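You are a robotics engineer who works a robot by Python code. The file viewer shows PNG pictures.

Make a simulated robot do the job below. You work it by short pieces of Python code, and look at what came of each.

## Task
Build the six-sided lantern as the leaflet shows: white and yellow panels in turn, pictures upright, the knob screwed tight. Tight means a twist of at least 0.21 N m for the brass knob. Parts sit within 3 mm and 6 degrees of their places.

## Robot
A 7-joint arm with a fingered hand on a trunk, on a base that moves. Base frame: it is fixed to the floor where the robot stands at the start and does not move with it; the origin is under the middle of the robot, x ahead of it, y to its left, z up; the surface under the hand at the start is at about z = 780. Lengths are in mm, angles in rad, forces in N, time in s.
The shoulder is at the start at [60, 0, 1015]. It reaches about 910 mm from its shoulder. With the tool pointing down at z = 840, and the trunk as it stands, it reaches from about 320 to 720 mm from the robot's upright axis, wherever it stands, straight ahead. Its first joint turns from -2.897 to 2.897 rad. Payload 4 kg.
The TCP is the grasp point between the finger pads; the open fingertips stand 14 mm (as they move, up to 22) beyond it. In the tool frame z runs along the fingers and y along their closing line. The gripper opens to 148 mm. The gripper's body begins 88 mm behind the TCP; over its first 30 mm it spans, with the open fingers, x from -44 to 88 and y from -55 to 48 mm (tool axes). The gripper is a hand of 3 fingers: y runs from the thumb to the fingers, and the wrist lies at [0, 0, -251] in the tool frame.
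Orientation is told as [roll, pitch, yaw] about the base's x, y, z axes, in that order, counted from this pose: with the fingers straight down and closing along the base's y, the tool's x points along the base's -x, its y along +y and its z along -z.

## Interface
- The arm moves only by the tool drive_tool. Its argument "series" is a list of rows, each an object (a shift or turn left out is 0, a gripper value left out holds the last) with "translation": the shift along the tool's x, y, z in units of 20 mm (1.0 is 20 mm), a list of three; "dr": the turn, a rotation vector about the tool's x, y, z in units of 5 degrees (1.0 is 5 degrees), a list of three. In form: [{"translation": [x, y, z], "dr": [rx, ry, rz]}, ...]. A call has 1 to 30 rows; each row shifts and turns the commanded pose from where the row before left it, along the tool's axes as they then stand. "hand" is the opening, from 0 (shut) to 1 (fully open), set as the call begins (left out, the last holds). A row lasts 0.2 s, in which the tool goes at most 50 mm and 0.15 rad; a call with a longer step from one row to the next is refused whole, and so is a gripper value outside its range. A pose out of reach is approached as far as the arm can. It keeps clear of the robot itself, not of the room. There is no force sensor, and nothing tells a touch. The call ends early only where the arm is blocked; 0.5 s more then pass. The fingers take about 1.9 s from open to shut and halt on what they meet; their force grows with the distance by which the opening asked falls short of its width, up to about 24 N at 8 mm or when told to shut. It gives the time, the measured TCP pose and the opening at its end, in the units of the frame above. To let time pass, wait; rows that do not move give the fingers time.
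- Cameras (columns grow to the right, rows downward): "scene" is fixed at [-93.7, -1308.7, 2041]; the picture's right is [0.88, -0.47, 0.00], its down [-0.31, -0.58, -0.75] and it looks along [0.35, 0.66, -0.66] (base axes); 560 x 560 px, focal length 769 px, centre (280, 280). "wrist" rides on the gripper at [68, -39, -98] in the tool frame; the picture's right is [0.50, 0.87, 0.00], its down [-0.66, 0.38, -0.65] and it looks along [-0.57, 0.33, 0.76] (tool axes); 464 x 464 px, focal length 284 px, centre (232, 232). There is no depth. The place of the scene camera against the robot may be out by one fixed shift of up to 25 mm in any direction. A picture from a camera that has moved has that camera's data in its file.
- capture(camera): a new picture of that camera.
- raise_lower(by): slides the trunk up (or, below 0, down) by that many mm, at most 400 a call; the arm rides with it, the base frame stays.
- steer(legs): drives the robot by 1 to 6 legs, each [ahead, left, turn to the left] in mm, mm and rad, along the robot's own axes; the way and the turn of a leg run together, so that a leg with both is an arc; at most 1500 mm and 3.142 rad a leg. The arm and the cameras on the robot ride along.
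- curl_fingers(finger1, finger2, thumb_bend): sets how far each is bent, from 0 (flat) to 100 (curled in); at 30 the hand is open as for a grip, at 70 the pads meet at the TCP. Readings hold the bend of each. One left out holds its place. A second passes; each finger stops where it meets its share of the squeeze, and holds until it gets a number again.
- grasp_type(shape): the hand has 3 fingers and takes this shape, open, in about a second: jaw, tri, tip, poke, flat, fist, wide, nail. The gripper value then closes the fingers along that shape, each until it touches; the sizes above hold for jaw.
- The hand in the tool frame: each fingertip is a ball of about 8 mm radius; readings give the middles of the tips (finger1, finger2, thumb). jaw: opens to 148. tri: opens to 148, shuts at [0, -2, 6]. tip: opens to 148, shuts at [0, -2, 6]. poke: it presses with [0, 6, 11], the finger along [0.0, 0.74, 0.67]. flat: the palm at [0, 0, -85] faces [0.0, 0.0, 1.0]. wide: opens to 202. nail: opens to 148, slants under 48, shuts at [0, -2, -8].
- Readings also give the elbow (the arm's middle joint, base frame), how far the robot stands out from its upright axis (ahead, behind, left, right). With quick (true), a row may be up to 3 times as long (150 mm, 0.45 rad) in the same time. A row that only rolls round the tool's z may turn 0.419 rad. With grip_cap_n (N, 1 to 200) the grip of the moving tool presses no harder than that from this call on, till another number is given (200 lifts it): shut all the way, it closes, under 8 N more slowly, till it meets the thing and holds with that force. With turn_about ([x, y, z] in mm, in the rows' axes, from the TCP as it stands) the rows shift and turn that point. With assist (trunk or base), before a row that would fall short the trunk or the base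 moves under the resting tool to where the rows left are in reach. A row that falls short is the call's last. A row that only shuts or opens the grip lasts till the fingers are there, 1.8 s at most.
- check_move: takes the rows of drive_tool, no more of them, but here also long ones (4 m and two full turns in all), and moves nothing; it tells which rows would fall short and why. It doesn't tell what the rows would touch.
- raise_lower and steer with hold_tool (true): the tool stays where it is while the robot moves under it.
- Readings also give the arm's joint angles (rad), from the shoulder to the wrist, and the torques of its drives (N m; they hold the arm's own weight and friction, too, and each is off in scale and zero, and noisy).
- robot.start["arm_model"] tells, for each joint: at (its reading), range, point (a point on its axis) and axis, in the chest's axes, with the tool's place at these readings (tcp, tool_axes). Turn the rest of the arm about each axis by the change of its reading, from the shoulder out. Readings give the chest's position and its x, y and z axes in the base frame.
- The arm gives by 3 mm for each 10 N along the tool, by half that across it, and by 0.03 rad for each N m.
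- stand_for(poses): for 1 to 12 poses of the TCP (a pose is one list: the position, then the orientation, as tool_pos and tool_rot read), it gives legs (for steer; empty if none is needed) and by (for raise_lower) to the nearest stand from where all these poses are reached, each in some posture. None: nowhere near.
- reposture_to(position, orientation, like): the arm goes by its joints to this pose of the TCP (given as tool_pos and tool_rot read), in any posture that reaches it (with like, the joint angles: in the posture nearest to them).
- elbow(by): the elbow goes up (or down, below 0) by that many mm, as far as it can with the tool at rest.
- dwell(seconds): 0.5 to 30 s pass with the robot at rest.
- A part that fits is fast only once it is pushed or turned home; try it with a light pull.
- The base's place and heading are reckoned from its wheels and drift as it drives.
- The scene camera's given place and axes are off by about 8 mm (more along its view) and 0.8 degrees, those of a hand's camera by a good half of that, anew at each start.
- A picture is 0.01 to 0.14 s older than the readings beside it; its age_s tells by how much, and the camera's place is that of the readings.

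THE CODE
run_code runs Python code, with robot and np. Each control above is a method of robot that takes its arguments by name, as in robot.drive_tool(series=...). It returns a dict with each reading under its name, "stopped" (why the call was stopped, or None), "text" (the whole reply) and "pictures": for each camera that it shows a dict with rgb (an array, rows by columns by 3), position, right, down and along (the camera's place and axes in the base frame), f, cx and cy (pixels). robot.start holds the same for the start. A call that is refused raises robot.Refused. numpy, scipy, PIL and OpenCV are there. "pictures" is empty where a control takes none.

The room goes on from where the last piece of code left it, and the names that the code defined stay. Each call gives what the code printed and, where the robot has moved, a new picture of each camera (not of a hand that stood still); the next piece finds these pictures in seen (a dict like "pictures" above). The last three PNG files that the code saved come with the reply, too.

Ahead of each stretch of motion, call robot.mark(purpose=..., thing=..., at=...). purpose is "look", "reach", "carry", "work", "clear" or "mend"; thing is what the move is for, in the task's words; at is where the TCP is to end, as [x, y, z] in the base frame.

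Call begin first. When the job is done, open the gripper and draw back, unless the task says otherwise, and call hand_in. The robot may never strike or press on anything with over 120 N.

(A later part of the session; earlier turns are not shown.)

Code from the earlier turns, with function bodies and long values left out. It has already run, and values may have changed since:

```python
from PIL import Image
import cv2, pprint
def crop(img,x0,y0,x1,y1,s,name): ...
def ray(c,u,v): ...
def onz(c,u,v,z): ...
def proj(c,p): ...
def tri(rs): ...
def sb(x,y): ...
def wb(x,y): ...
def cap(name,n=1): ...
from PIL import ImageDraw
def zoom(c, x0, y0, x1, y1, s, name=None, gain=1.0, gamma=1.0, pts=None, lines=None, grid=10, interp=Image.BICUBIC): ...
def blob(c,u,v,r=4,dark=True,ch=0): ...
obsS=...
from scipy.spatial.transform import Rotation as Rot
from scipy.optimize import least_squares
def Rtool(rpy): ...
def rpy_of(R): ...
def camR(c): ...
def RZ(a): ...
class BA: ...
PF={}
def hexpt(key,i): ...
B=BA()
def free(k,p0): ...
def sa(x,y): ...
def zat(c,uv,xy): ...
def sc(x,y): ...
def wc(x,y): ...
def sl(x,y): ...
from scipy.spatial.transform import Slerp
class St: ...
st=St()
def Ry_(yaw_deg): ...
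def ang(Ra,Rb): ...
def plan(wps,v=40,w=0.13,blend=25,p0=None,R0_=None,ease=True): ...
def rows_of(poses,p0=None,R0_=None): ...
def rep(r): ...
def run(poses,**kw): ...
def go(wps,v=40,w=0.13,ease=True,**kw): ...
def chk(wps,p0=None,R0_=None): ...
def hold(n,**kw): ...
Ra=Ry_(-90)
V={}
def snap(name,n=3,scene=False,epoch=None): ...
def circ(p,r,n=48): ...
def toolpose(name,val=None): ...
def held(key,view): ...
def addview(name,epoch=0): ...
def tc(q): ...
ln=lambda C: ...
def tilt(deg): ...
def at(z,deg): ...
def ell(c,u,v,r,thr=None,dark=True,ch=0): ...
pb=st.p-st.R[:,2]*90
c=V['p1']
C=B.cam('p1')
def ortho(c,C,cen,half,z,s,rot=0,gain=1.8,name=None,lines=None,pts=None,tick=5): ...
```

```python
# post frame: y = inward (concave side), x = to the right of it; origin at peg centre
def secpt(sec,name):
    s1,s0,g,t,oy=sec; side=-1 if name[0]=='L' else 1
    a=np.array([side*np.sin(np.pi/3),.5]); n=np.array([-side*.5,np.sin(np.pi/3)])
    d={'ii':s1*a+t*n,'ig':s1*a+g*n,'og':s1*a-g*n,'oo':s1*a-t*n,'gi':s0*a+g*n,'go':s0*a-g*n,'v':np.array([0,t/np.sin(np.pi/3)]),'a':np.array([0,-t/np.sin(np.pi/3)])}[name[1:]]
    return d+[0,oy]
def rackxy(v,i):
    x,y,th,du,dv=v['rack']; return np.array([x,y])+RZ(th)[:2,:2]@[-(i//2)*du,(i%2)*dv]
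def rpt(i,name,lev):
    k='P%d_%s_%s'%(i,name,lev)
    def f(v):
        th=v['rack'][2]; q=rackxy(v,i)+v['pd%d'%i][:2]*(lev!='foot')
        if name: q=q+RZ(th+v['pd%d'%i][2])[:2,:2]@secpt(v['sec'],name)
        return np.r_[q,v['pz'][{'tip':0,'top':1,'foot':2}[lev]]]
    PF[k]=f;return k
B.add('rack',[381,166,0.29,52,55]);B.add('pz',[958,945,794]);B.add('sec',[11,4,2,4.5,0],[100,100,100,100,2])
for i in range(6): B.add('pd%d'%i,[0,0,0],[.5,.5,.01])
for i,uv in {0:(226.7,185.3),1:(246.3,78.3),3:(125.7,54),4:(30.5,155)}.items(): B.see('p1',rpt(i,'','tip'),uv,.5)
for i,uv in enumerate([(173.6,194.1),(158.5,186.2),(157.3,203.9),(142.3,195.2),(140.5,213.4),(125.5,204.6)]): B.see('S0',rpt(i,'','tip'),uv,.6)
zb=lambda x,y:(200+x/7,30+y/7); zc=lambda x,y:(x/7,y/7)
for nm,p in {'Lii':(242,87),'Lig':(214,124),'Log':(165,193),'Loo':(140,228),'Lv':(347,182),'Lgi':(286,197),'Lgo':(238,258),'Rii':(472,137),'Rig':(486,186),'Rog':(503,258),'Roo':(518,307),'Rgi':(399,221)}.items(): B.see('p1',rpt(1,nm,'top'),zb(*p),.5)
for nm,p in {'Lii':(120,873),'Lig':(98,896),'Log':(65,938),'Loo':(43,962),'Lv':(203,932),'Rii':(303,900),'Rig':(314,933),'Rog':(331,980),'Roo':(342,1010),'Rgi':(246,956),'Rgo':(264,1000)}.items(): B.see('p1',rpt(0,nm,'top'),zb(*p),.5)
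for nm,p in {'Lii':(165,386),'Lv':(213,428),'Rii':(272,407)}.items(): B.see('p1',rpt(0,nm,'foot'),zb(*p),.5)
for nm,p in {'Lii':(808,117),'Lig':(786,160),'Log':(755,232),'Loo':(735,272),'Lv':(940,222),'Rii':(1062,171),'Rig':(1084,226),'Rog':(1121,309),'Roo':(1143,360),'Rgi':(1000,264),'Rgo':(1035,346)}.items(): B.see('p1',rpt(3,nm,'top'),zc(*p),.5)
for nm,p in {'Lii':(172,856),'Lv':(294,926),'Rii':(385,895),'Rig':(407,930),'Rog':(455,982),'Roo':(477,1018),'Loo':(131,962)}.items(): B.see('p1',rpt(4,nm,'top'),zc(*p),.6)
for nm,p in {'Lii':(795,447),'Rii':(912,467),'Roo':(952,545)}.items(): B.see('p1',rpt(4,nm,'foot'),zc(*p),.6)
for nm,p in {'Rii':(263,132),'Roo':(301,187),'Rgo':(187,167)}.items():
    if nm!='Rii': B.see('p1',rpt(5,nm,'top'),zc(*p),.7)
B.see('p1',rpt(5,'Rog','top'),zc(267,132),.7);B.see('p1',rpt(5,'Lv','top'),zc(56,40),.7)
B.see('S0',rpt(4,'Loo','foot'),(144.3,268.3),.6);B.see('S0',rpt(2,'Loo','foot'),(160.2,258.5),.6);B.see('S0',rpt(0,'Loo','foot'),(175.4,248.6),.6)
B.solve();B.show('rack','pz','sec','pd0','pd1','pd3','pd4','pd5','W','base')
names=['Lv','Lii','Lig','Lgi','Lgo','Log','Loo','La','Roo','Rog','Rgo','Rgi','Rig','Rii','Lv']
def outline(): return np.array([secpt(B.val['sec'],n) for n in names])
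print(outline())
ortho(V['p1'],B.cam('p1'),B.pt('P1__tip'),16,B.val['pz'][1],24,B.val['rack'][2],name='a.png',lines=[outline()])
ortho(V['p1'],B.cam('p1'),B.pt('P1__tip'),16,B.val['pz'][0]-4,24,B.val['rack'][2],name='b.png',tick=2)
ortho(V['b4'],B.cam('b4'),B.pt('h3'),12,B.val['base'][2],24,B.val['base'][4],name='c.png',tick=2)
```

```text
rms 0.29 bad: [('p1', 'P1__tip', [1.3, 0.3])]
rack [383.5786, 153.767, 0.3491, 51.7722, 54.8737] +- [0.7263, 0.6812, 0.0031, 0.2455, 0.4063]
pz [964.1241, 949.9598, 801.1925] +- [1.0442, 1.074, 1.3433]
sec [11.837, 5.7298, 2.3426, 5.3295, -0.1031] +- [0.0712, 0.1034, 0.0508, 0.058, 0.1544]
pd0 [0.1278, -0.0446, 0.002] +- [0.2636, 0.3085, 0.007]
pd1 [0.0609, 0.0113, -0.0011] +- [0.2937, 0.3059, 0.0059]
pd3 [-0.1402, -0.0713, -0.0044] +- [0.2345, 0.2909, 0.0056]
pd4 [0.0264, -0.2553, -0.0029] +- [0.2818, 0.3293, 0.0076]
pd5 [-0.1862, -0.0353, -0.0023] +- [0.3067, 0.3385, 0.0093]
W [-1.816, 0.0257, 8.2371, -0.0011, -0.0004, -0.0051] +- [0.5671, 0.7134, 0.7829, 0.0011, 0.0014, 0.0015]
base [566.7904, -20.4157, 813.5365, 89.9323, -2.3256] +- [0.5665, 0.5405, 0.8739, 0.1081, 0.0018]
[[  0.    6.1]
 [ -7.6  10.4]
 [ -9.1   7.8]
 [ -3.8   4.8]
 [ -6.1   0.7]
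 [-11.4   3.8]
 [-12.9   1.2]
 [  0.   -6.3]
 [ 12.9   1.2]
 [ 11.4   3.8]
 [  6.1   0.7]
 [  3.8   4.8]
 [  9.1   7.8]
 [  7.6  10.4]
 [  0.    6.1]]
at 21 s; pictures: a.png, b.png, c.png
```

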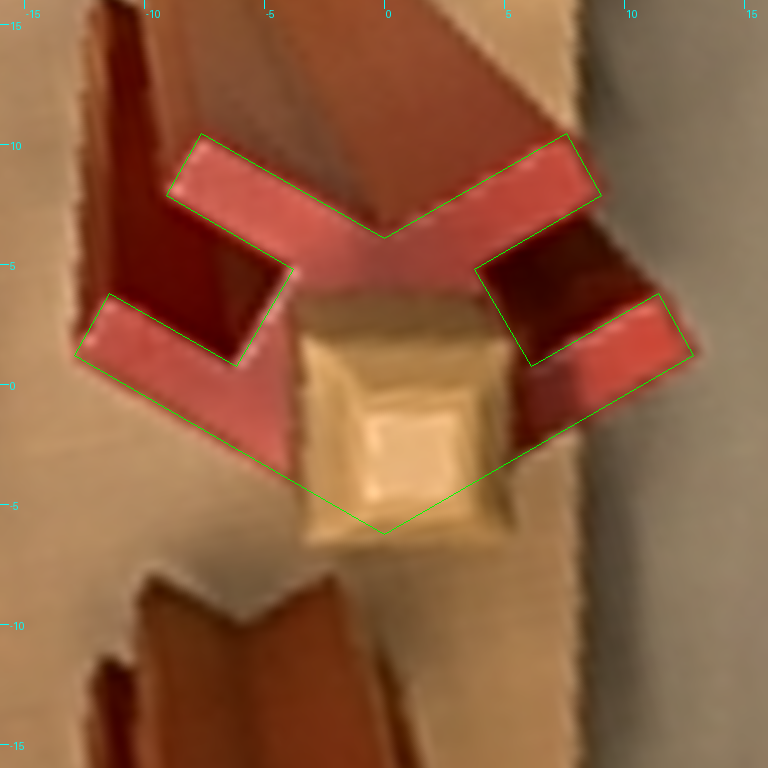

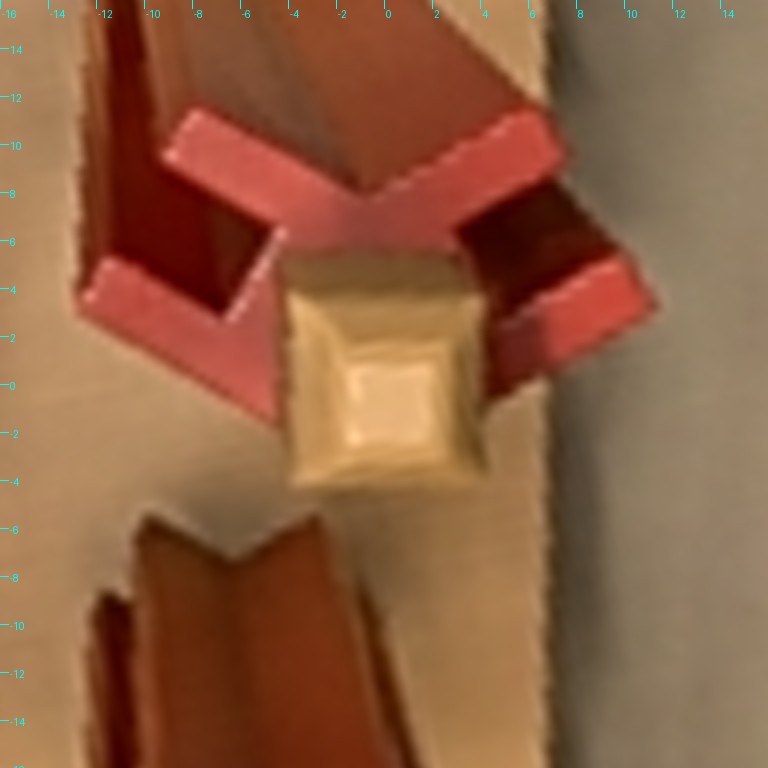

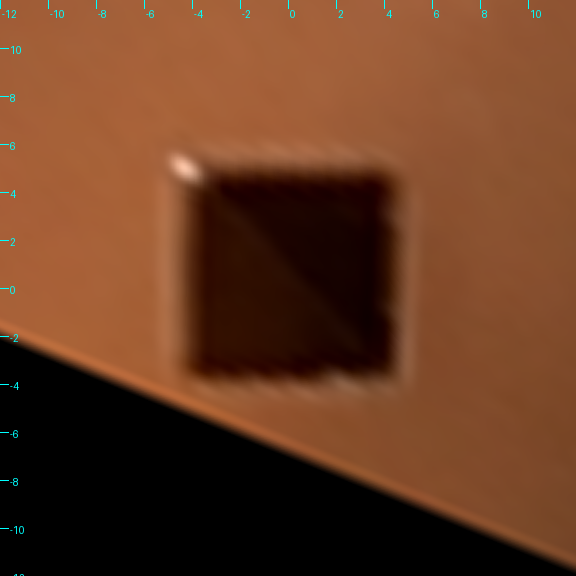

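```python
SEC=np.array([11.9,5.8,2.4,5.35,0.]);PL=150.;PEG=14.
OUT=np.array([secpt(SEC,n) for n in names[:-1]])
def prism(poly,z0,z1):
    n=len(poly);T=[];E=[]
    for i in range(n):
        a,b=poly[i],poly[(i+1)%n]
        A0,B0,A1,B1=np.r_[a,z0],np.r_[b,z0],np.r_[a,z1],np.r_[b,z1]
        T+=[(A0,B0,B1),(A0,B1,A1)];E+=[(A0,B0),(A1,B1),(A0,A1)]
    return T,E
def frus(h0,z0,h1,z1):
    sq=np.array([[1,1],[-1,1],[-1,-1],[1,-1]]);T=[];E=[]
    for i in range(4):
        a,b=sq[i],sq[(i+1)%4];A0,B0,A1,B1=np.r_[a*h0,z0],np.r_[b*h0,z0],np.r_[a*h1,z1],np.r_[b*h1,z1]
        T+=[(A0,B0,B1),(A0,B1,A1),(A1,B1,np.array([0,0,z1]))];E+=[(A1,B1),(A0,A1)]
    return T,E
def post_model():
    T,E=prism(OUT,-PL,0)
    for z in(0,-PL):
        for i in range(len(OUT)): T.append((np.r_[OUT[i],z],np.r_[OUT[(i+1)%len(OUT)],z],np.r_[0,2.5,z]) if names[i][1:] in('v','go','og','oo','a') and False else (np.r_[OUT[i],z],)*3)
        for tri_ in[(0,1,2),(0,2,3),(0,3,11),(0,11,12),(0,12,13),(3,4,10),(3,10,11),(4,5,6),(4,6,7),(4,7,10),(7,8,10),(8,9,10)]: T.append(tuple(np.r_[OUT[j],z] for j in tri_))
    t,e=frus(4,0,4,10);T+=t;E+=e
    t,e=frus(4,10,1.8,14);T+=t;E+=e[::2]
    return dict(T=np.array(T),E=np.array(E))
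POST=post_model()
def samples(M,step=2.0,long=5.0):
    Pp=[];D=[]
    for a,b in M['E']:
        L=np.linalg.norm(b-a); n=max(1,int(L/(step if L<30 else long)))
        for t in (np.arange(n)+.5)/n: Pp.append(a+(b-a)*t);D.append((b-a)/L)
    return np.array(Pp),np.array(D)
def visible(M,Pp,o):
    T=M['T'];e1=T[:,1]-T[:,0];e2=T[:,2]-T[:,0];d=o-Pp;dist=np.linalg.norm(d,axis=1,keepdims=True);d=d/dist
    h=np.cross(d[:,None],e2[None]);a=(e1[None]*h).sum(-1);a=np.where(np.abs(a)<1e-9,1e-9,a);s=Pp[:,None]-T[None,:,0]
    u=(s*h).sum(-1)/a;q=np.cross(s,e1[None]);v=(d[:,None]*q).sum(-1)/a;t=(e2[None]*q).sum(-1)/a
    return ~((u>=0)&(v>=0)&(u+v<=1)&(t>0.3)&(t<dist)&(np.abs(a)>1e-6)).any(1)
from scipy.ndimage import map_coordinates,gaussian_filter,binary_dilation
def fmask(c):
    a=c['rgbf'];return binary_dilation(gaussian_filter(a[:,:,2]-a[:,:,0],1)>2,iterations=3)
def edges_at(c,uv,nrm,rng):
    if 'g' not in c: c['g']=np.sqrt(c['rgbf']+6)*12
    ts=np.arange(-rng-1,rng+1.01,.25);tan=nrm[:,::-1]*[1,-1];prof=0
    for off in(-1,0,1):
        Q=uv[:,None]+ts[None,:,None]*nrm[:,None]+off*tan[:,None]-.5
        prof=prof+np.stack([map_coordinates(c['rgbf'][:,:,k],[Q[...,1],Q[...,0]],order=1,mode='nearest') for k in range(3)],-1)/3
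    g=np.linalg.norm(prof[:,8:]-prof[:,:-8],axis=-1); g=gaussian_filter(g,(0,1)); tt=ts[4:-4]
    sc=g*np.exp(-.5*(tt/(rng*.9))**2); ism=np.zeros_like(g,bool);ism[:,1:-1]=(g[:,1:-1]>=g[:,:-2])&(g[:,1:-1]>=g[:,2:]);sc=sc*ism
    k=np.clip(sc.argmax(1),1,len(tt)-2);ii=np.arange(len(k));y0,y1,y2=g[ii,k-1],g[ii,k],g[ii,k+1]
    dt=np.clip(.5*(y0-y2)/np.minimum(y0-2*y1+y2,-1e-6),-.5,.5)*.25
    return tt[k]+dt,np.where(sc.max(1)>0,y1,0)
def fit(M,p,R,views,sig=(3,3,3,.03,.03,.05),rngs=(5,3,2,1.5,1.2),keep=None,thr=5,mask=True,extra=None):
    """views: list of (picture, camera). returns pose"""
    Pp,D=samples(M);p0,R0_=p.copy(),R.copy();x=np.zeros(6)
    def pose(x): return p0+x[:3],Rot.from_rotvec(x[3:]).as_matrix()@R0_
    for rng in rngs:
        p,R=pose(x);data=[]
        for c,C in views:
            ok=visible(M,Pp,R.T@(C['position']-p)); Wp=p+Pp@R.T
            if keep is not None: ok&=keep(Pp,Wp)
            uv=proj(C,Wp);t=proj(C,Wp+.1*D@R.T)-uv;t/=np.linalg.norm(t,axis=1,keepdims=True);n=t[:,::-1]*[1,-1]
            Hh=c['rgbf'].shape[0];ok&=(uv>3).all(1)&(uv<Hh-3).all(1)&((Wp-C['position'])@C['along']>20)
            if mask and Hh==464:
                if 'fm' not in c: c['fm']=fmask(c)
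                iu=np.clip(uv.astype(int),0,Hh-1);ok&=~c['fm'][iu[:,1],iu[:,0]]
            idx=np.where(ok)[0]
            if not len(idx): continue
            d,g=edges_at(c,uv[idx],n[idx],rng if Hh==464 else min(rng,1.5));m=g>thr;idx=idx[m]
            data.append((C,Pp[idx],uv[idx]+d[m,None]*n[idx],n[idx],np.minimum(g[m]/20,1)))
        def f(x):
            p,R=pose(x)
            r=[((proj(C,p+Q@R.T)-t)*n).sum(1)*w/.5 for C,Q,t,n,w in data]
            r=np.concatenate(r); cs=max(rng/1.5,1.); r=np.sign(r)*cs*np.sqrt(np.log1p((r/cs)**2))
            return np.r_[r,x/np.array(sig),[] if extra is None else extra(p,R)]
        o=least_squares(f,x,x_scale=[1,1,1,.01,.01,.01]);x=o.x
    p,R=pose(x);sd=np.sqrt(np.diag(np.linalg.inv(o.jac.T@o.jac)))
    return p,R,dict(n=[len(d[1]) for d in data],rms=float(np.sqrt(np.mean(o.fun**2)).round(2)),sd=np.r_[sd[:3],np.degrees(sd[3:])].round(2).tolist())
def draw(M,p,R,c,C,name,s=5,pad=15,gain=1.8,box=None,extra=None):
    Pp,D=samples(M,.6,1.2);ok=visible(M,Pp,R.T@(C['position']-p));uv=proj(C,p+Pp[ok]@R.T)
    x0,y0=np.maximum(uv.min(0)-pad,0).astype(int);x1,y1=np.minimum(uv.max(0)+pad,c['rgb'].shape[0]).astype(int)
    if box: x0,y0,x1,y1=box
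    im=zoom(c,x0,y0,x1,y1,s,None,gain,gamma=.8,pts=extra);d=ImageDraw.Draw(im)
    for u,v in uv: d.point(((u-x0)*s,(v-y0)*s),fill=(0,255,0));d.point(((u-x0)*s+1,(v-y0)*s),fill=(0,255,0))
    if name: im.save(name)
    return im
def rackpose(i): return np.r_[rackxy(B.val,i)+B.val['pd%d'%i][:2],B.val['pz'][1]],RZ(B.val['rack'][2])
print([rackpose(i)[0] for i in range(6)])
Rg=Ry_(np.degrees(B.val['rack'][2])-180)
p,R=rackpose(1)
robot.mark(purpose='reach',thing='post',at=[p[0],p[1],942])
go([([p[0],p[1],986],Rg)],w=0.14,hand=0.25)
c=snap('p2');addview('p2');C=B.cam('p2')
p,R,inf=fit(POST,p,R,[(c,C)],sig=(2,2,1,.01,.01,.03));print(p,np.degrees(Rot.from_matrix(R).as_rotvec()),inf)
draw(POST,p,R,c,C,'a.png',6)
```

```text
[array([383.7, 153.7, 950. ]), array([364.9, 205.3, 950. ]), array([334.9, 136. , 950. ]), array([316. , 187.5, 950. ]), array([286.3, 118.1, 950. ]), array([267.3, 169.9, 950. ])]
t 23.8 pos [365.6, 204.7, 985.8] rot [0.001, -0.002, -2.793] err [ 0.7 -0.6 -0.2] deg [-0.09, 0.09, -0.03] w 36.0 stopped None
   q [-1.265, 0.101, -0.716, 1.955, 0.073, 1.114, 1.74] tq [-0.44, -6.51, -0.17, -6.52, 0.1, 0.13, 0.09] chestz 1014.2
[363.6 204.2 948.6] [ 0.1 -0.2 19.9] {'n': [244], 'rms': 0.65, 'sd': [0.23, 0.26, 0.58, 0.08, 0.07, 0.3]}
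at 24 s; pictures: scene, wrist, a.png
```

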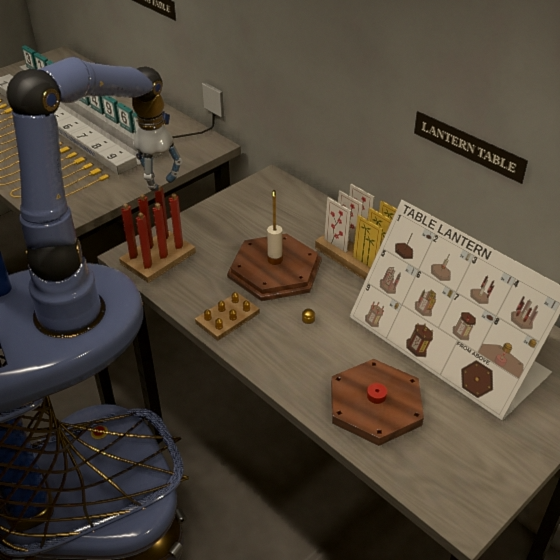

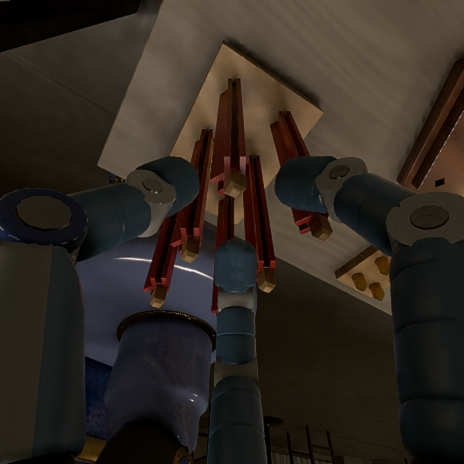

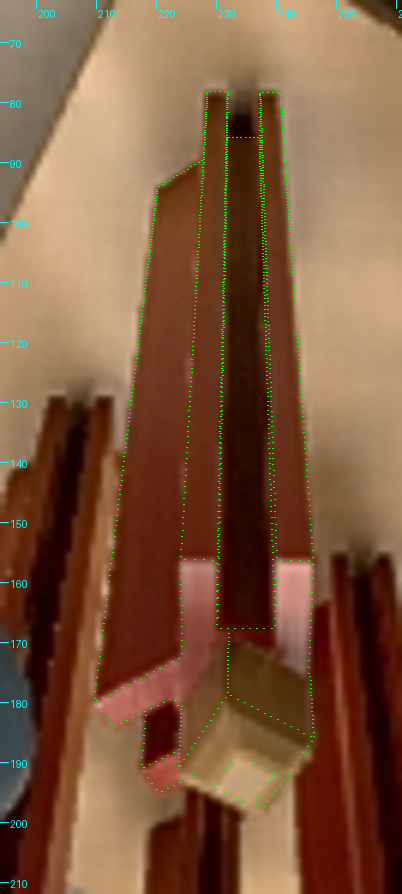

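```python
def seepost(view,i,sig=.35):
    c=V[view];C=B.cam(view);p,R=rackpose(i)
    p,R,inf=fit(POST,p,R,[(c,C)],sig=(2,2,1,.01,.01,.02))
    B.see(view,rpt(i,'','top'),proj(C,p),sig);B.see(view,rpt(i,'','foot'),proj(C,p+R@[0,0,-PL]),sig*1.5);print(i,p,inf)
    return p,R
ims=[]
for i in(0,1,2,3,5):
    p,R=seepost('p2',i,.35 if i==1 else .6);ims.append(draw(POST,p,R,V['p2'],B.cam('p2'),None,4))
def hcat(ims,name):
    im=Image.new('RGB',(sum(i.width for i in ims),max(i.height for i in ims)));x=0
    for i in ims: im.paste(i,(x,0));x+=i.width
    im.save(name)
hcat(ims,'a.png')
B.see('p2','h5',ell(V['p2'],440.5,181.7,7),.4)
B.extra.append(lambda v,C:(v['pz'][1]-v['pz'][2]-150)/.5)
B.solve();B.show('rack','pz','pd1','W','base','tz','v_p2','v_p1')
print(rackpose(1)[0],toolpose('p2')[0],st.p)
```

```text
0 [382.8 152.6 948.9] {'n': [172], 'rms': 0.41, 'sd': [0.17, 0.54, 0.61, 0.15, 0.06, 0.52]}
1 [363.6 204.2 948.6] {'n': [243], 'rms': 0.65, 'sd': [0.23, 0.26, 0.58, 0.08, 0.07, 0.3]}
2 [332.9 133.9 949.7] {'n': [221], 'rms': 0.62, 'sd': [0.39, 0.62, 0.63, 0.18, 0.11, 0.45]}
3 [315.5 187.4 950.3] {'n': [203], 'rms': 0.58, 'sd': [0.47, 0.37, 0.64, 0.11, 0.14, 0.29]}
5 [266.2 169.3 949.9] {'n': [93], 'rms': 0.51, 'sd': [0.85, 0.52, 0.75, 0.29, 0.46, 0.48]}
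rms 0.29 bad: [('p1', 'P1__tip', [1.3, 0.4])]
rack [383.2017, 153.6898, 0.3491, 51.8928, 54.8728] +- [0.4753, 0.5012, 0.0028, 0.2144, 0.341]
pz [964.3729, 950.3126, 800.4743] +- [0.9989, 0.9988, 1.0946]
pd1 [-0.0313, 0.095, -0.0007] +- [0.2519, 0.2589, 0.0058]
W [-2.1274, 0.0435, 7.8953, -0.0006, 0.0004, -0.0059] +- [0.4056, 0.6756, 0.6787, 0.001, 0.0011, 0.0012]
base [566.3731, -20.2549, 813.5076, 89.9669, -2.3246] +- [0.3935, 0.3965, 0.8626, 0.1005, 0.0015]
tz [781.6639] +- [1.3371]
v_p2 [0.0813, 0.07, -0.0057, 0.0001, -0.0005, 0.0007] +- [0.3646, 0.3572, 0.3285, 0.0012, 0.0013, 0.0014]
v_p1 [0.0947, -0.0265, 0.1292, -0.0008, -0.0005, 0.0009] +- [0.3221, 0.3188, 0.3272, 0.0011, 0.0011, 0.0012]
[364.4 205.3 950.3] [365.2 204.9 985.2] [364.9 205.3 986. ]
at 24 s; pictures: a.png
```

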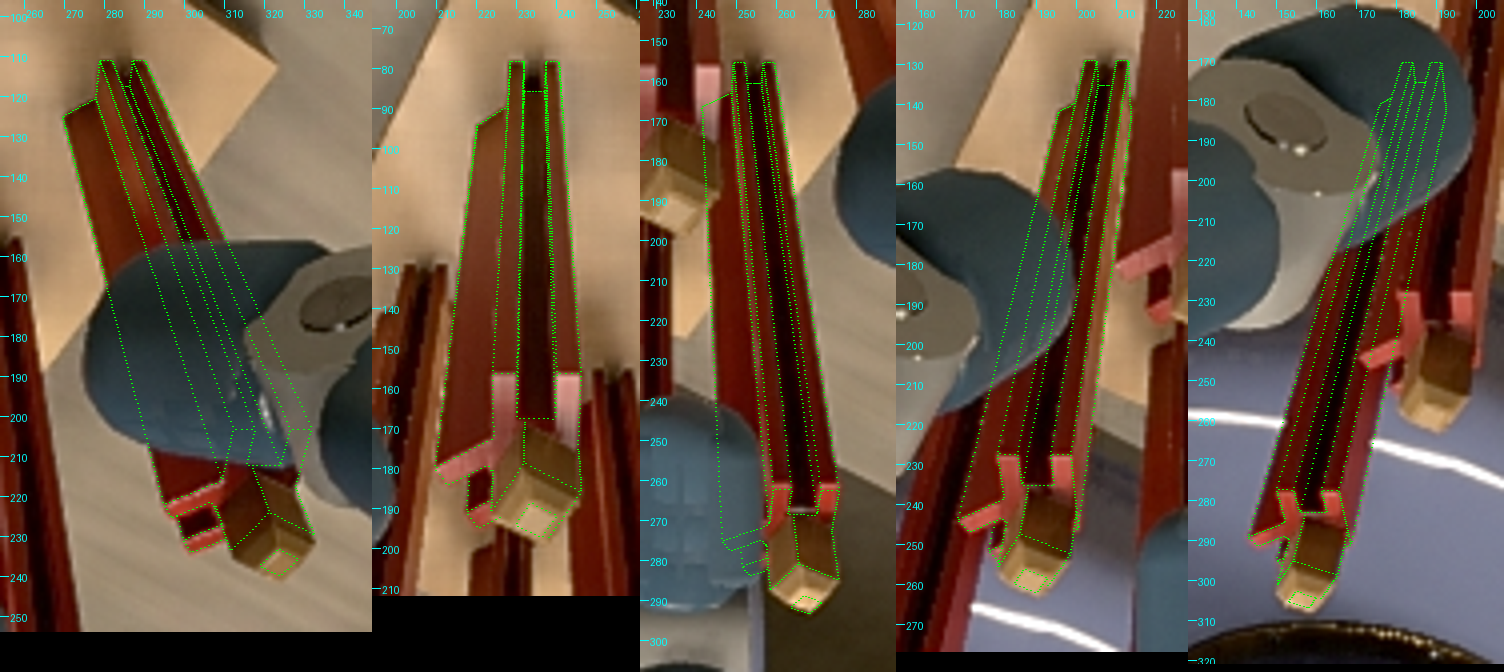

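```python
go([([364.3,205.3,975],Rg),([364.3,205.3,942],Rg,15)],v=20)
c=snap('p3');addview('p3');seepost('p3',1);B.solve();print(rackpose(1)[0],toolpose('p3')[0])
r=hold(1,hand=0.0,grip_cap_n=200);print(r['fingertips'],r['bend'])
def inhand(view,M,p,R,**kw):
    c=V[view];C=B.cam(view);p,R,inf=fit(M,p,R,[(c,C)],**kw);tp,tR=toolpose(view)
    hp,hR=tR.T@(p-tp),tR.T@R
    print(view,'world',p,np.degrees(Rot.from_matrix(R).as_rotvec()).round(1),'hand',hp,inf);return p,R,hp,hR
c=snap('p4');addview('p4')
p,R,hp,hR=inhand('p4',POST,*rackpose(1),sig=(2,2,.5,.02,.02,.05))
draw(POST,p,R,c,B.cam('p4'),'a.png',5,pad=40)
```

```text
t 25.3 pos [363.1, 205.3, 941.1] rot [0.001, -0.002, -2.791] err [-1.2  0.  -0.9] deg [-0.09, 0.09, 0.08] w 36.0 stopped None
   q [-1.236, 0.164, -0.698, 2.039, 0.126, 0.981, 1.693] tq [-0.57, -7.88, -0.97, -5.72, -0.08, 0.02, 0.13] chestz 1014.2
1 [363.  205.3 948.9] {'n': [242], 'rms': 0.65, 'sd': [0.22, 0.25, 0.38, 0.08, 0.07, 0.26]}
rms 0.29 bad: [('p1', 'P1__tip', [1.3, 0.3])]
[364.4 205.7 950.3] [363.3 205.6 941.2]
t 27.0 pos [364.4, 206.4, 941.5] rot [-0.001, -0.002, -2.791] err [ 0.1  1.1 -0.5] deg [0.01, 0.13, 0.08] w 9.6 stopped None
   q [-1.234, 0.164, -0.698, 2.042, 0.127, 0.979, 1.691] tq [0.13, -7.9, -0.98, -5.89, -0.07, 0.03, 0.05] chestz 1014.2
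[[10.0, 7.8, 3.9], [-4.3, 9.3, 4.4], [-0.3, -12.2, 5.4]] [69.0, 70.0, 68.0]
p4 world [364.2 205.7 950.7] [ 0.1 -0.  25.3] hand [ 0.4  1.2 -9.7] {'n': [194], 'rms': 0.62, 'sd': [0.22, 0.24, 0.34, 0.08, 0.08, 0.28]}
at 27 s; pictures: scene, wrist, a.png
```

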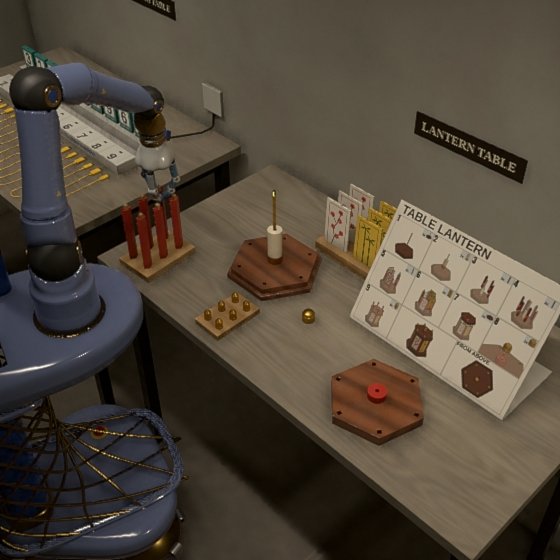

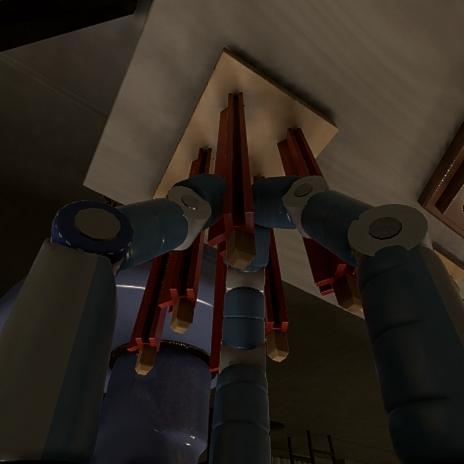

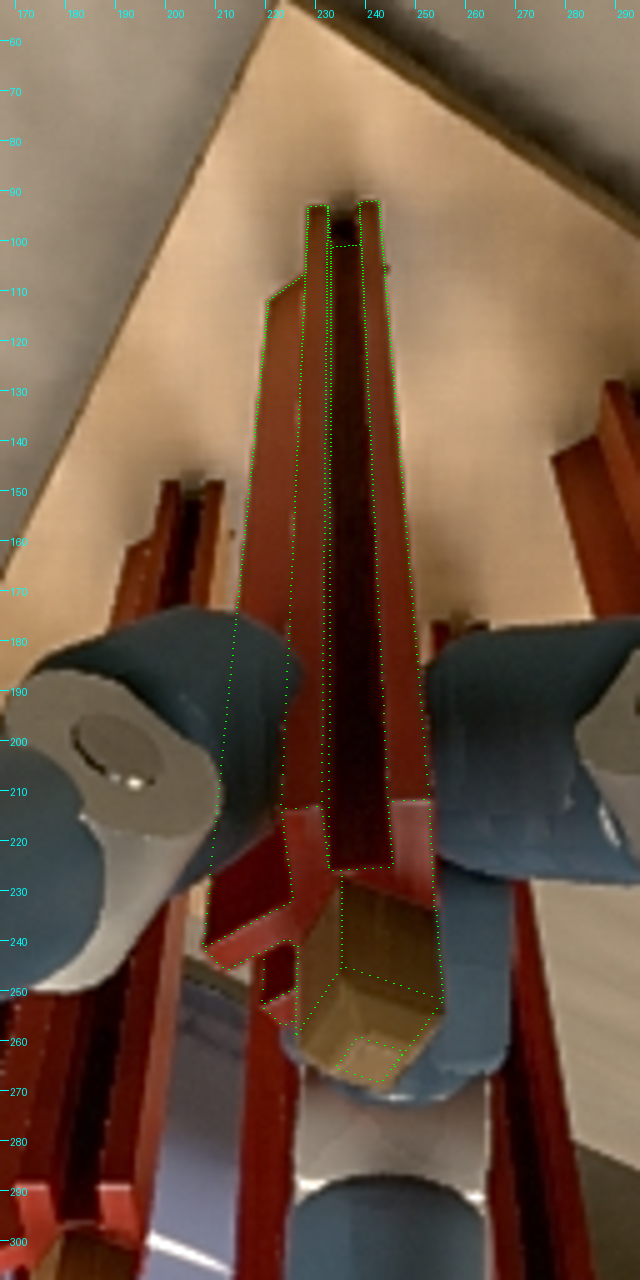

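```python
robot.mark(purpose='carry',thing='post',at=[654,-41,955])
go([(st.p+[0,0,18],Rg,8),(st.p+[0,0,60],Rg,25)])
print(st.last['fingertips'])
c=snap('p5',scene=True);addview('p5');tp,tR=toolpose('p5')
p,R,hp,hR=inhand('p5',POST,tp+tR@hp,tR@hR,sig=(2,2,1,.04,.04,.08),rngs=(8,5,3,2,1.5,1.2))
draw(POST,p,R,c,B.cam('p5'),'a.png',5,pad=40)
draw(POST,p,R,V['sp5'],B.cam('S0'),'b.png',8,pad=40,gain=1.4)
```

```text
t 28.7 pos [365.7, 204.9, 1002.2] rot [0.001, 0.0, -2.793] err [ 1.4 -0.4  0.2] deg [-0.05, -0.02, -0.03] w 10.4 stopped None
   q [-1.248, 0.075, -0.691, 1.923, 0.052, 1.161, 1.759] tq [0.03, -6.42, -0.43, -6.59, 0.06, 0.13, 0.05] chestz 1014.2
[[9.6, 6.0, 3.6], [-5.9, 7.2, 4.0], [-0.1, -13.3, 6.1]]
p5 world [ 363.9  203.  1013. ] [ 1.4 -0.5  9.2] hand [ -2.1   1.7 -10.8] {'n': [84], 'rms': 0.8, 'sd': [0.4, 0.45, 0.64, 0.18, 0.11, 0.56]}
at 29 s; pictures: scene, wrist, a.png, b.png
```

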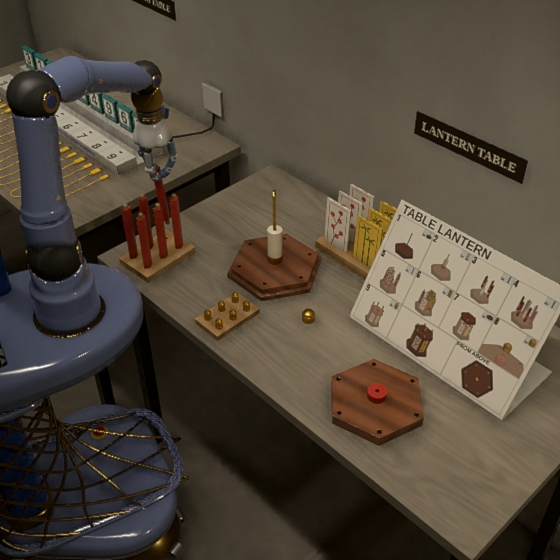

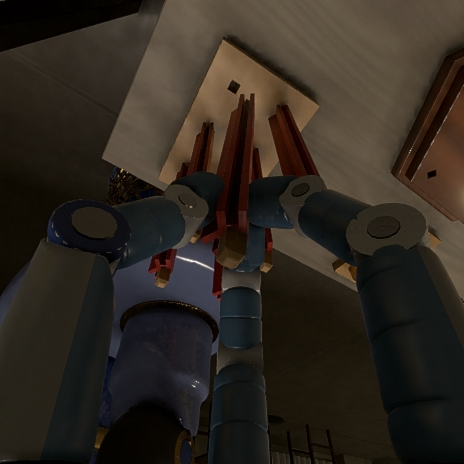

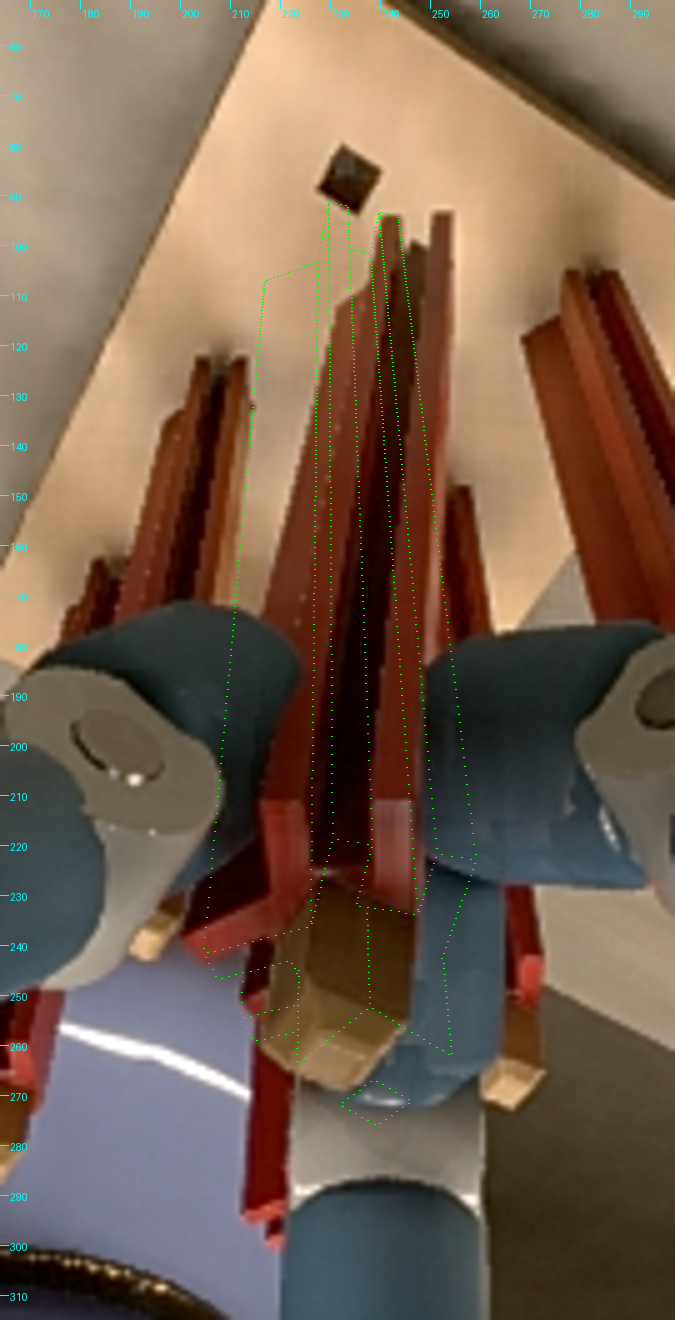

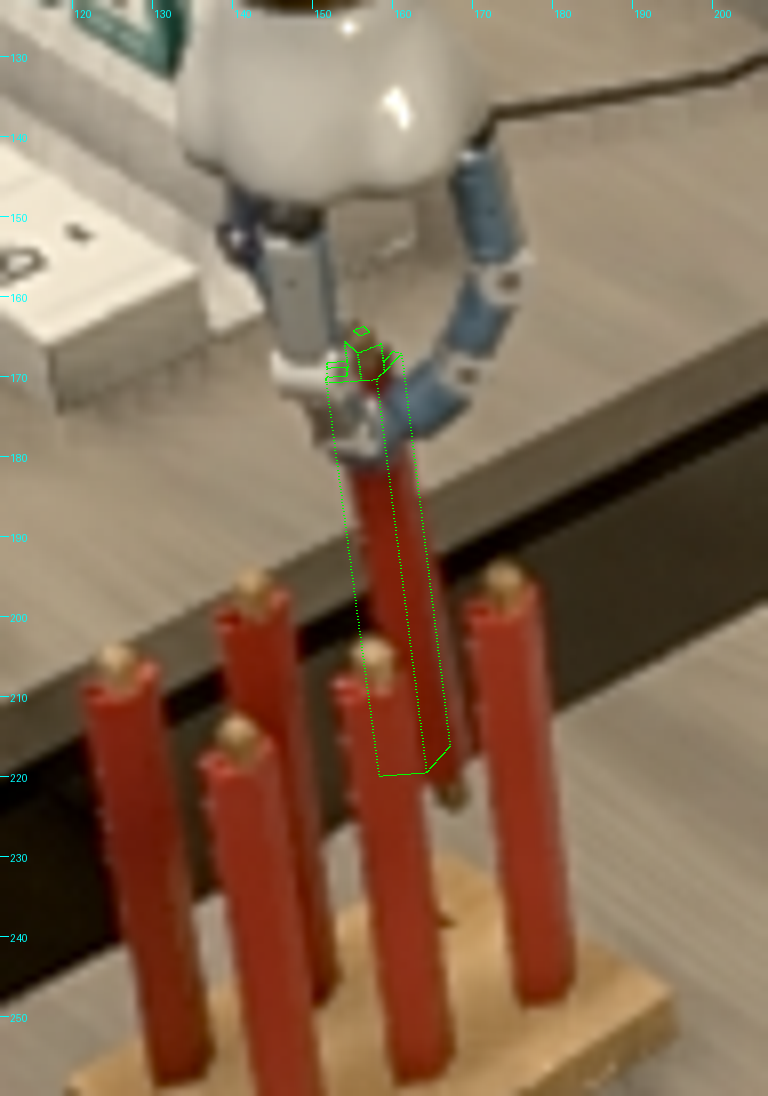

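```python
def addpeg(M):
    T,E=frus(4,-PL,4,-PL-10);t,e=frus(4,-PL-10,1.8,-PL-14)
    return dict(T=np.concatenate([M['T'],np.array(T+t)]),E=np.concatenate([M['E'],np.array(E+e[::2])]))
POSTH=addpeg(POST)
def gradimg(c):
    if 'gx' not in c:
        a=np.sqrt(c['rgbf']+4);c['gx']=np.stack([gaussian_filter(a[:,:,k],.9,order=(0,1)) for k in range(3)],-1);c['gy']=np.stack([gaussian_filter(a[:,:,k],.9,order=(1,0)) for k in range(3)],-1)
        c['fm']=fmask(c)
def score(Pp,D,p,R,c,C):
    Wp=p+Pp@R.T;uv=proj(C,Wp);t=proj(C,Wp+.1*D@R.T)-uv;t/=np.linalg.norm(t,axis=1,keepdims=True)
    iu=np.clip(uv.astype(int),0,c['rgb'].shape[0]-1);g=c['gx'][iu[:,1],iu[:,0]]*t[:,1:]-c['gy'][iu[:,1],iu[:,0]]*t[:,:1]
    return (np.tanh(np.linalg.norm(g,axis=1)/.6)*~c['fm'][iu[:,1],iu[:,0]]).sum()
def search(M,p,R,c,C,piv,sp=(1.5,1.5,.7),sr=(.05,.05,.06),n=1500,seed=0):
    gradimg(c);Pp,D=samples(M);ok=visible(M,Pp,R.T@(C['position']-p));Pp,D=Pp[ok],D[ok];rg=np.random.default_rng(seed)
    sd=np.r_[sp,sr];pw=p+R@np.array(piv,float)
    def pose(x): Q=Rot.from_rotvec(x[3:]).as_matrix();return pw+x[:3]+Q@(p-pw),Q@R
    X=rg.normal(size=(n,6))*sd;S=np.array([score(Pp,D,*pose(x),c,C) for x in X])
    for it,k in enumerate((.4,.25,.15,.08,.05)):
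        top=X[np.argsort(-S)[:12]];X=np.r_[top,np.repeat(top,40,0)+rg.normal(size=(480,6))*sd*k];S=np.array([score(Pp,D,*pose(x),c,C) for x in X])
    return pose(X[S.argmax()])
c=V['p5'];C=B.cam('p5');p,R=rackpose(1);p=p+[0,0,61]
p,R=search(POSTH,p,R,c,C,[0,0,-14])
p,R,hp,hR=inhand('p5',POSTH,p,R,sig=(2,2,1,.04,.04,.08),rngs=(2,1.5,1.2))
draw(POSTH,p,R,c,B.cam('p5'),'a.png',5,pad=40)
draw(POSTH,p,R,V['sp5'],B.cam('S0'),'b.png',12,pad=10,gain=1.4)
ortho(c,C,rackpose(1)[0],12,B.val['pz'][2],24,B.val['rack'][2],name='c.png',tick=2)
```

```text
p5 world [ 364.8  207.1 1012.7] [-3.7 -2.4 23.7] hand [  0.1  -1.8 -10.5] {'n': [229], 'rms': 0.51, 'sd': [0.23, 0.25, 0.39, 0.08, 0.08, 0.21]}
at 29 s; pictures: a.png, b.png, c.png
```

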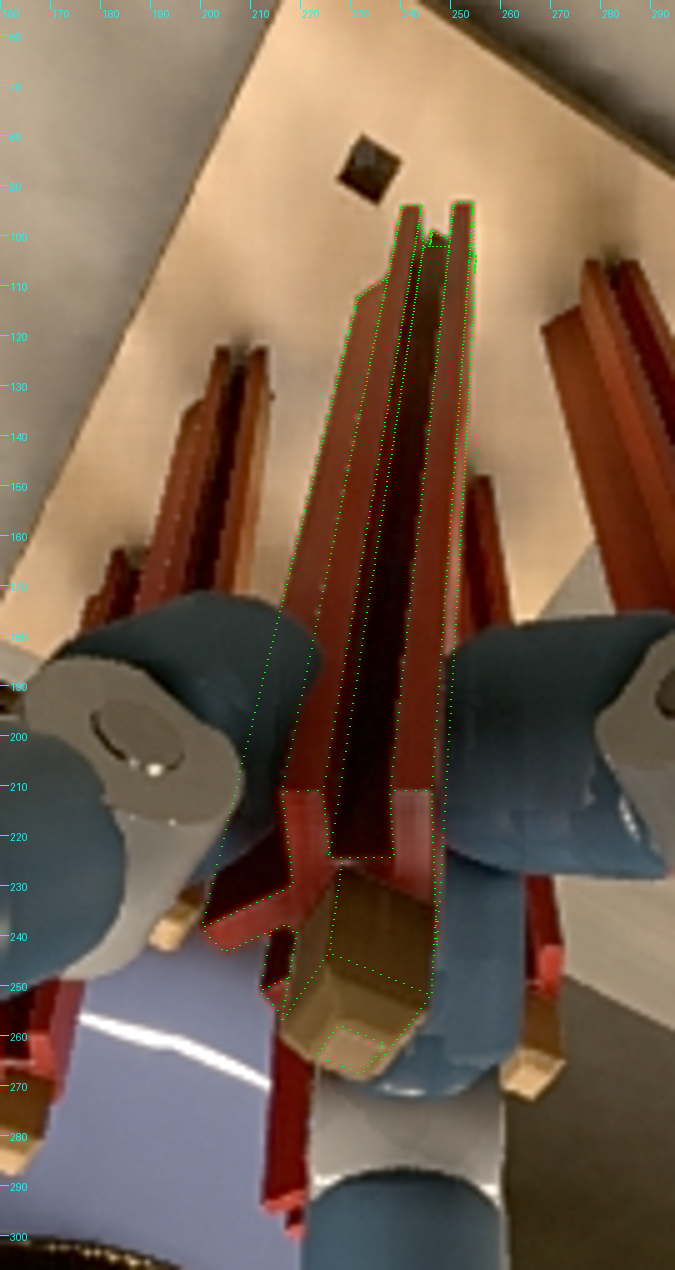

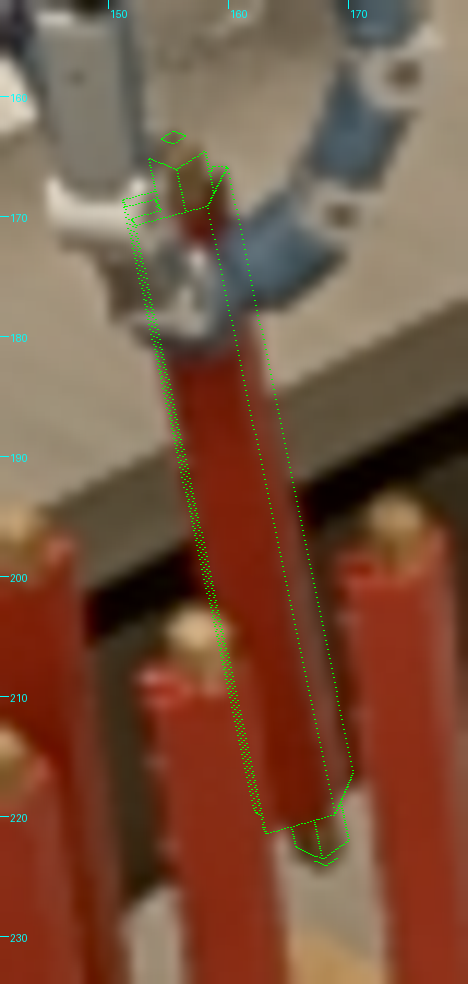

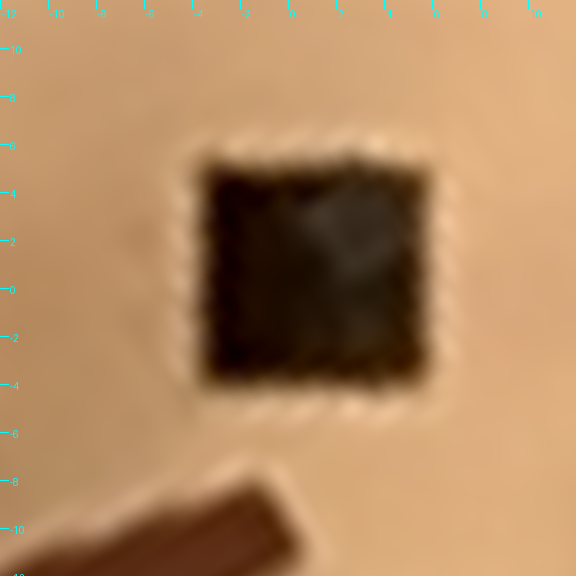

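```python
def hexp(R): return np.array([[R*np.cos(i*np.pi/3),R*np.sin(i*np.pi/3)] for i in range(6)])
def hexslab(R,z0,z1):
    T,E=prism(hexp(R),z0,z1);H=hexp(R)
    for z in(z0,z1): T+=[(np.r_[H[i],z],np.r_[H[(i+1)%6],z],np.array([0,0,z])) for i in range(6)]
    return T,E
def sqholes(R,h,z):
    E=[]
    for i in range(6):
        Z=RZ(i*np.pi/3);q=[Z@np.array([R+a*h,b*h,z]) for a,b in[(1,1),(-1,1),(-1,-1),(1,-1)]];E+=[(q[j],q[(j+1)%4]) for j in range(4)]
    return E
def base_model(R1,R2,h1,h2):
    T,E=hexslab(R1,-h1,0);t,e=hexslab(R2,-h2,-h1)
    E=[x for i,x in enumerate(E) if i%3==1]+[x for i,x in enumerate(e) if i%3==1]
    return dict(T=np.array(T+t),E=np.array(E+sqholes(90,4.3,0)))
def basepose(): b=B.val['base'];return b[:3].copy(),RZ(b[4])
bp,bR=basepose()
ortho(V['p1'],B.cam('p1'),bp,135,bp[2],4,B.val['base'][4],name='a.png',tick=10,lines=[np.r_[hexp(110),hexp(110)[:1]]])
ortho(V['b3'],B.cam('b3'),bp,135,bp[2],4,B.val['base'][4],name='b.png',tick=10,lines=[np.r_[hexp(110),hexp(110)[:1]]])
```

```text
at 29 s; pictures: a.png, b.png
```

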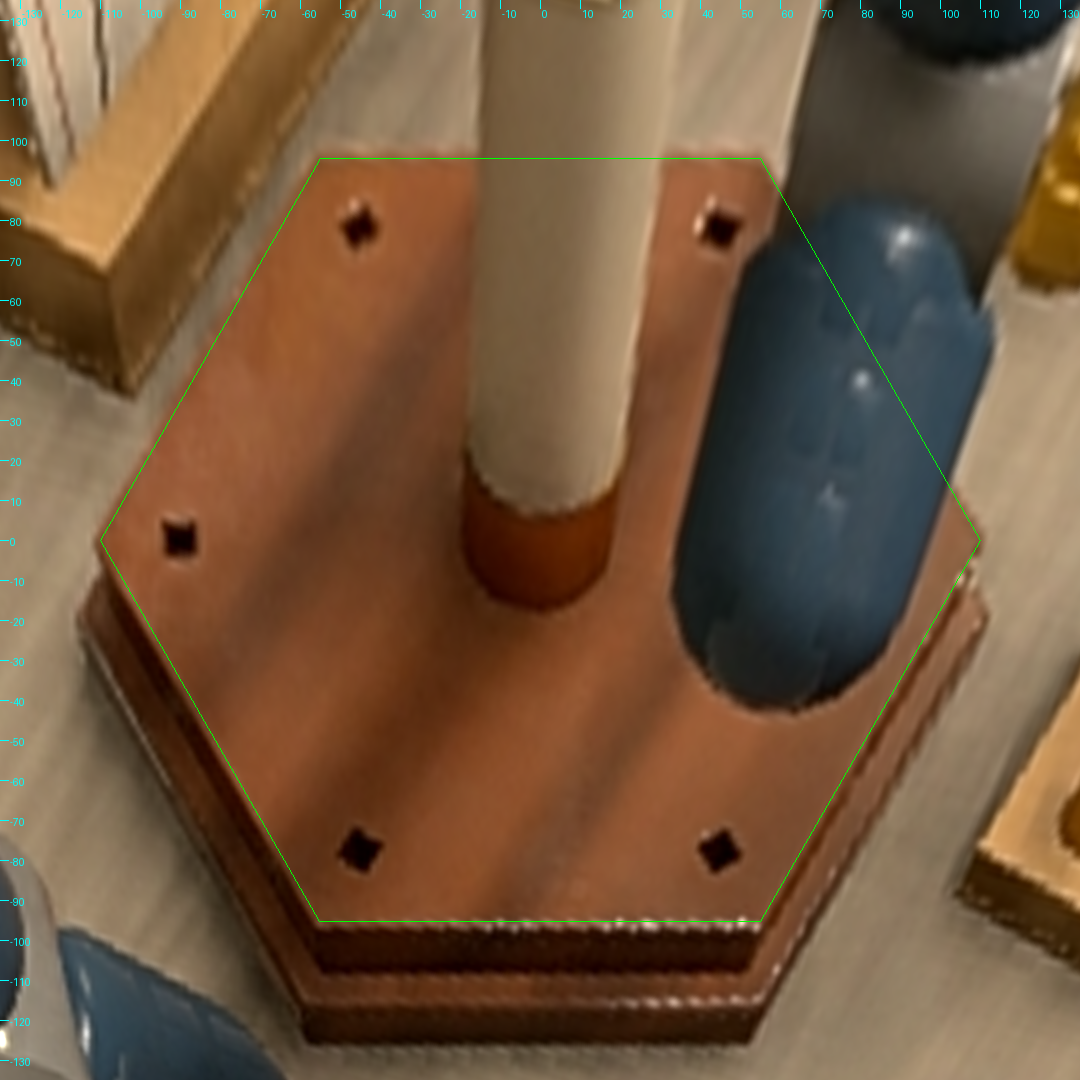

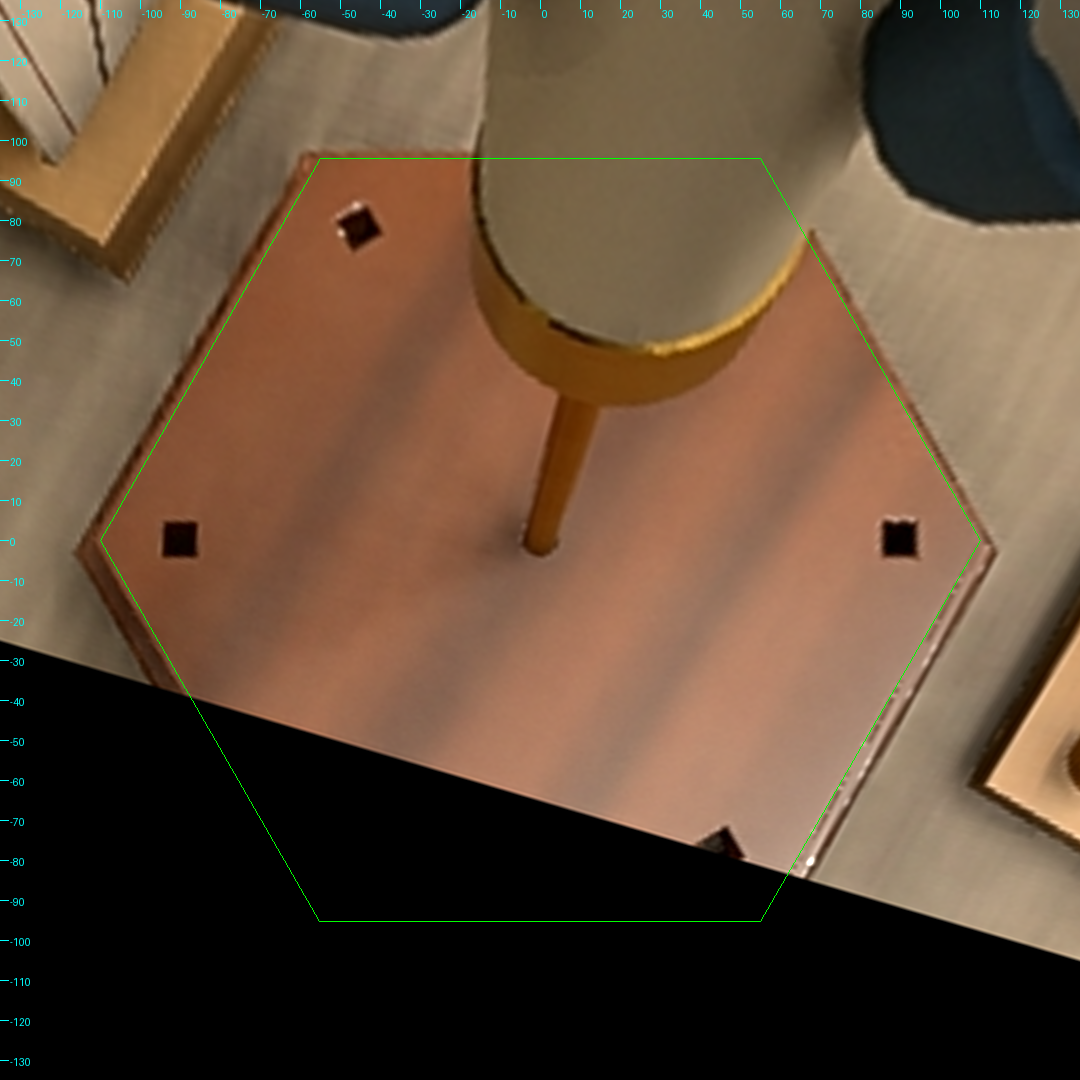

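```python
BASE=base_model(110.85,120,16,32)
TIP=np.array([0,0,-PL-14.])
def holepose(i):
    b=B.val['base'];return B.pt('h%d'%i),RZ(b[4]+i*np.pi/3+np.pi/2)
def tool_for(op,oR,hp,hR): R=oR@hR.T;return op-R@hp,R
def post_at(i,h,hp,hR):
    q,Q=holepose(i);return tool_for(q+[0,0,h+PL+14],Q,hp,hR)
def mid(Ra_,Rb_,t): return Slerp([0,1],Rot.from_matrix([Ra_,Rb_]))(t).as_matrix()
pe,Re=post_at(2,12,hp,hR);print(pe,np.degrees(rpy_of(Re)))
wps=[([440,225,1015],mid(st.R,Re,.2)),([620,100,1015],mid(st.R,Re,.75)),(pe+[0,10,18],Re),(pe,Re,15)]
chk([w[:2] for w in wps]+[(pe-[0,0,30],Re)])
```

```text
[654.9 -41.2 978.9] [  -4.    -1.9 -106.9]
every row is in reach
fingertips at the last pose, as now bent (base frame): [[663.0, -34.0, 944.0], [660.0, -49.0, 944.0], [642.0, -37.0, 943.0]]
at 29 s; pictures: scene, wrist
```

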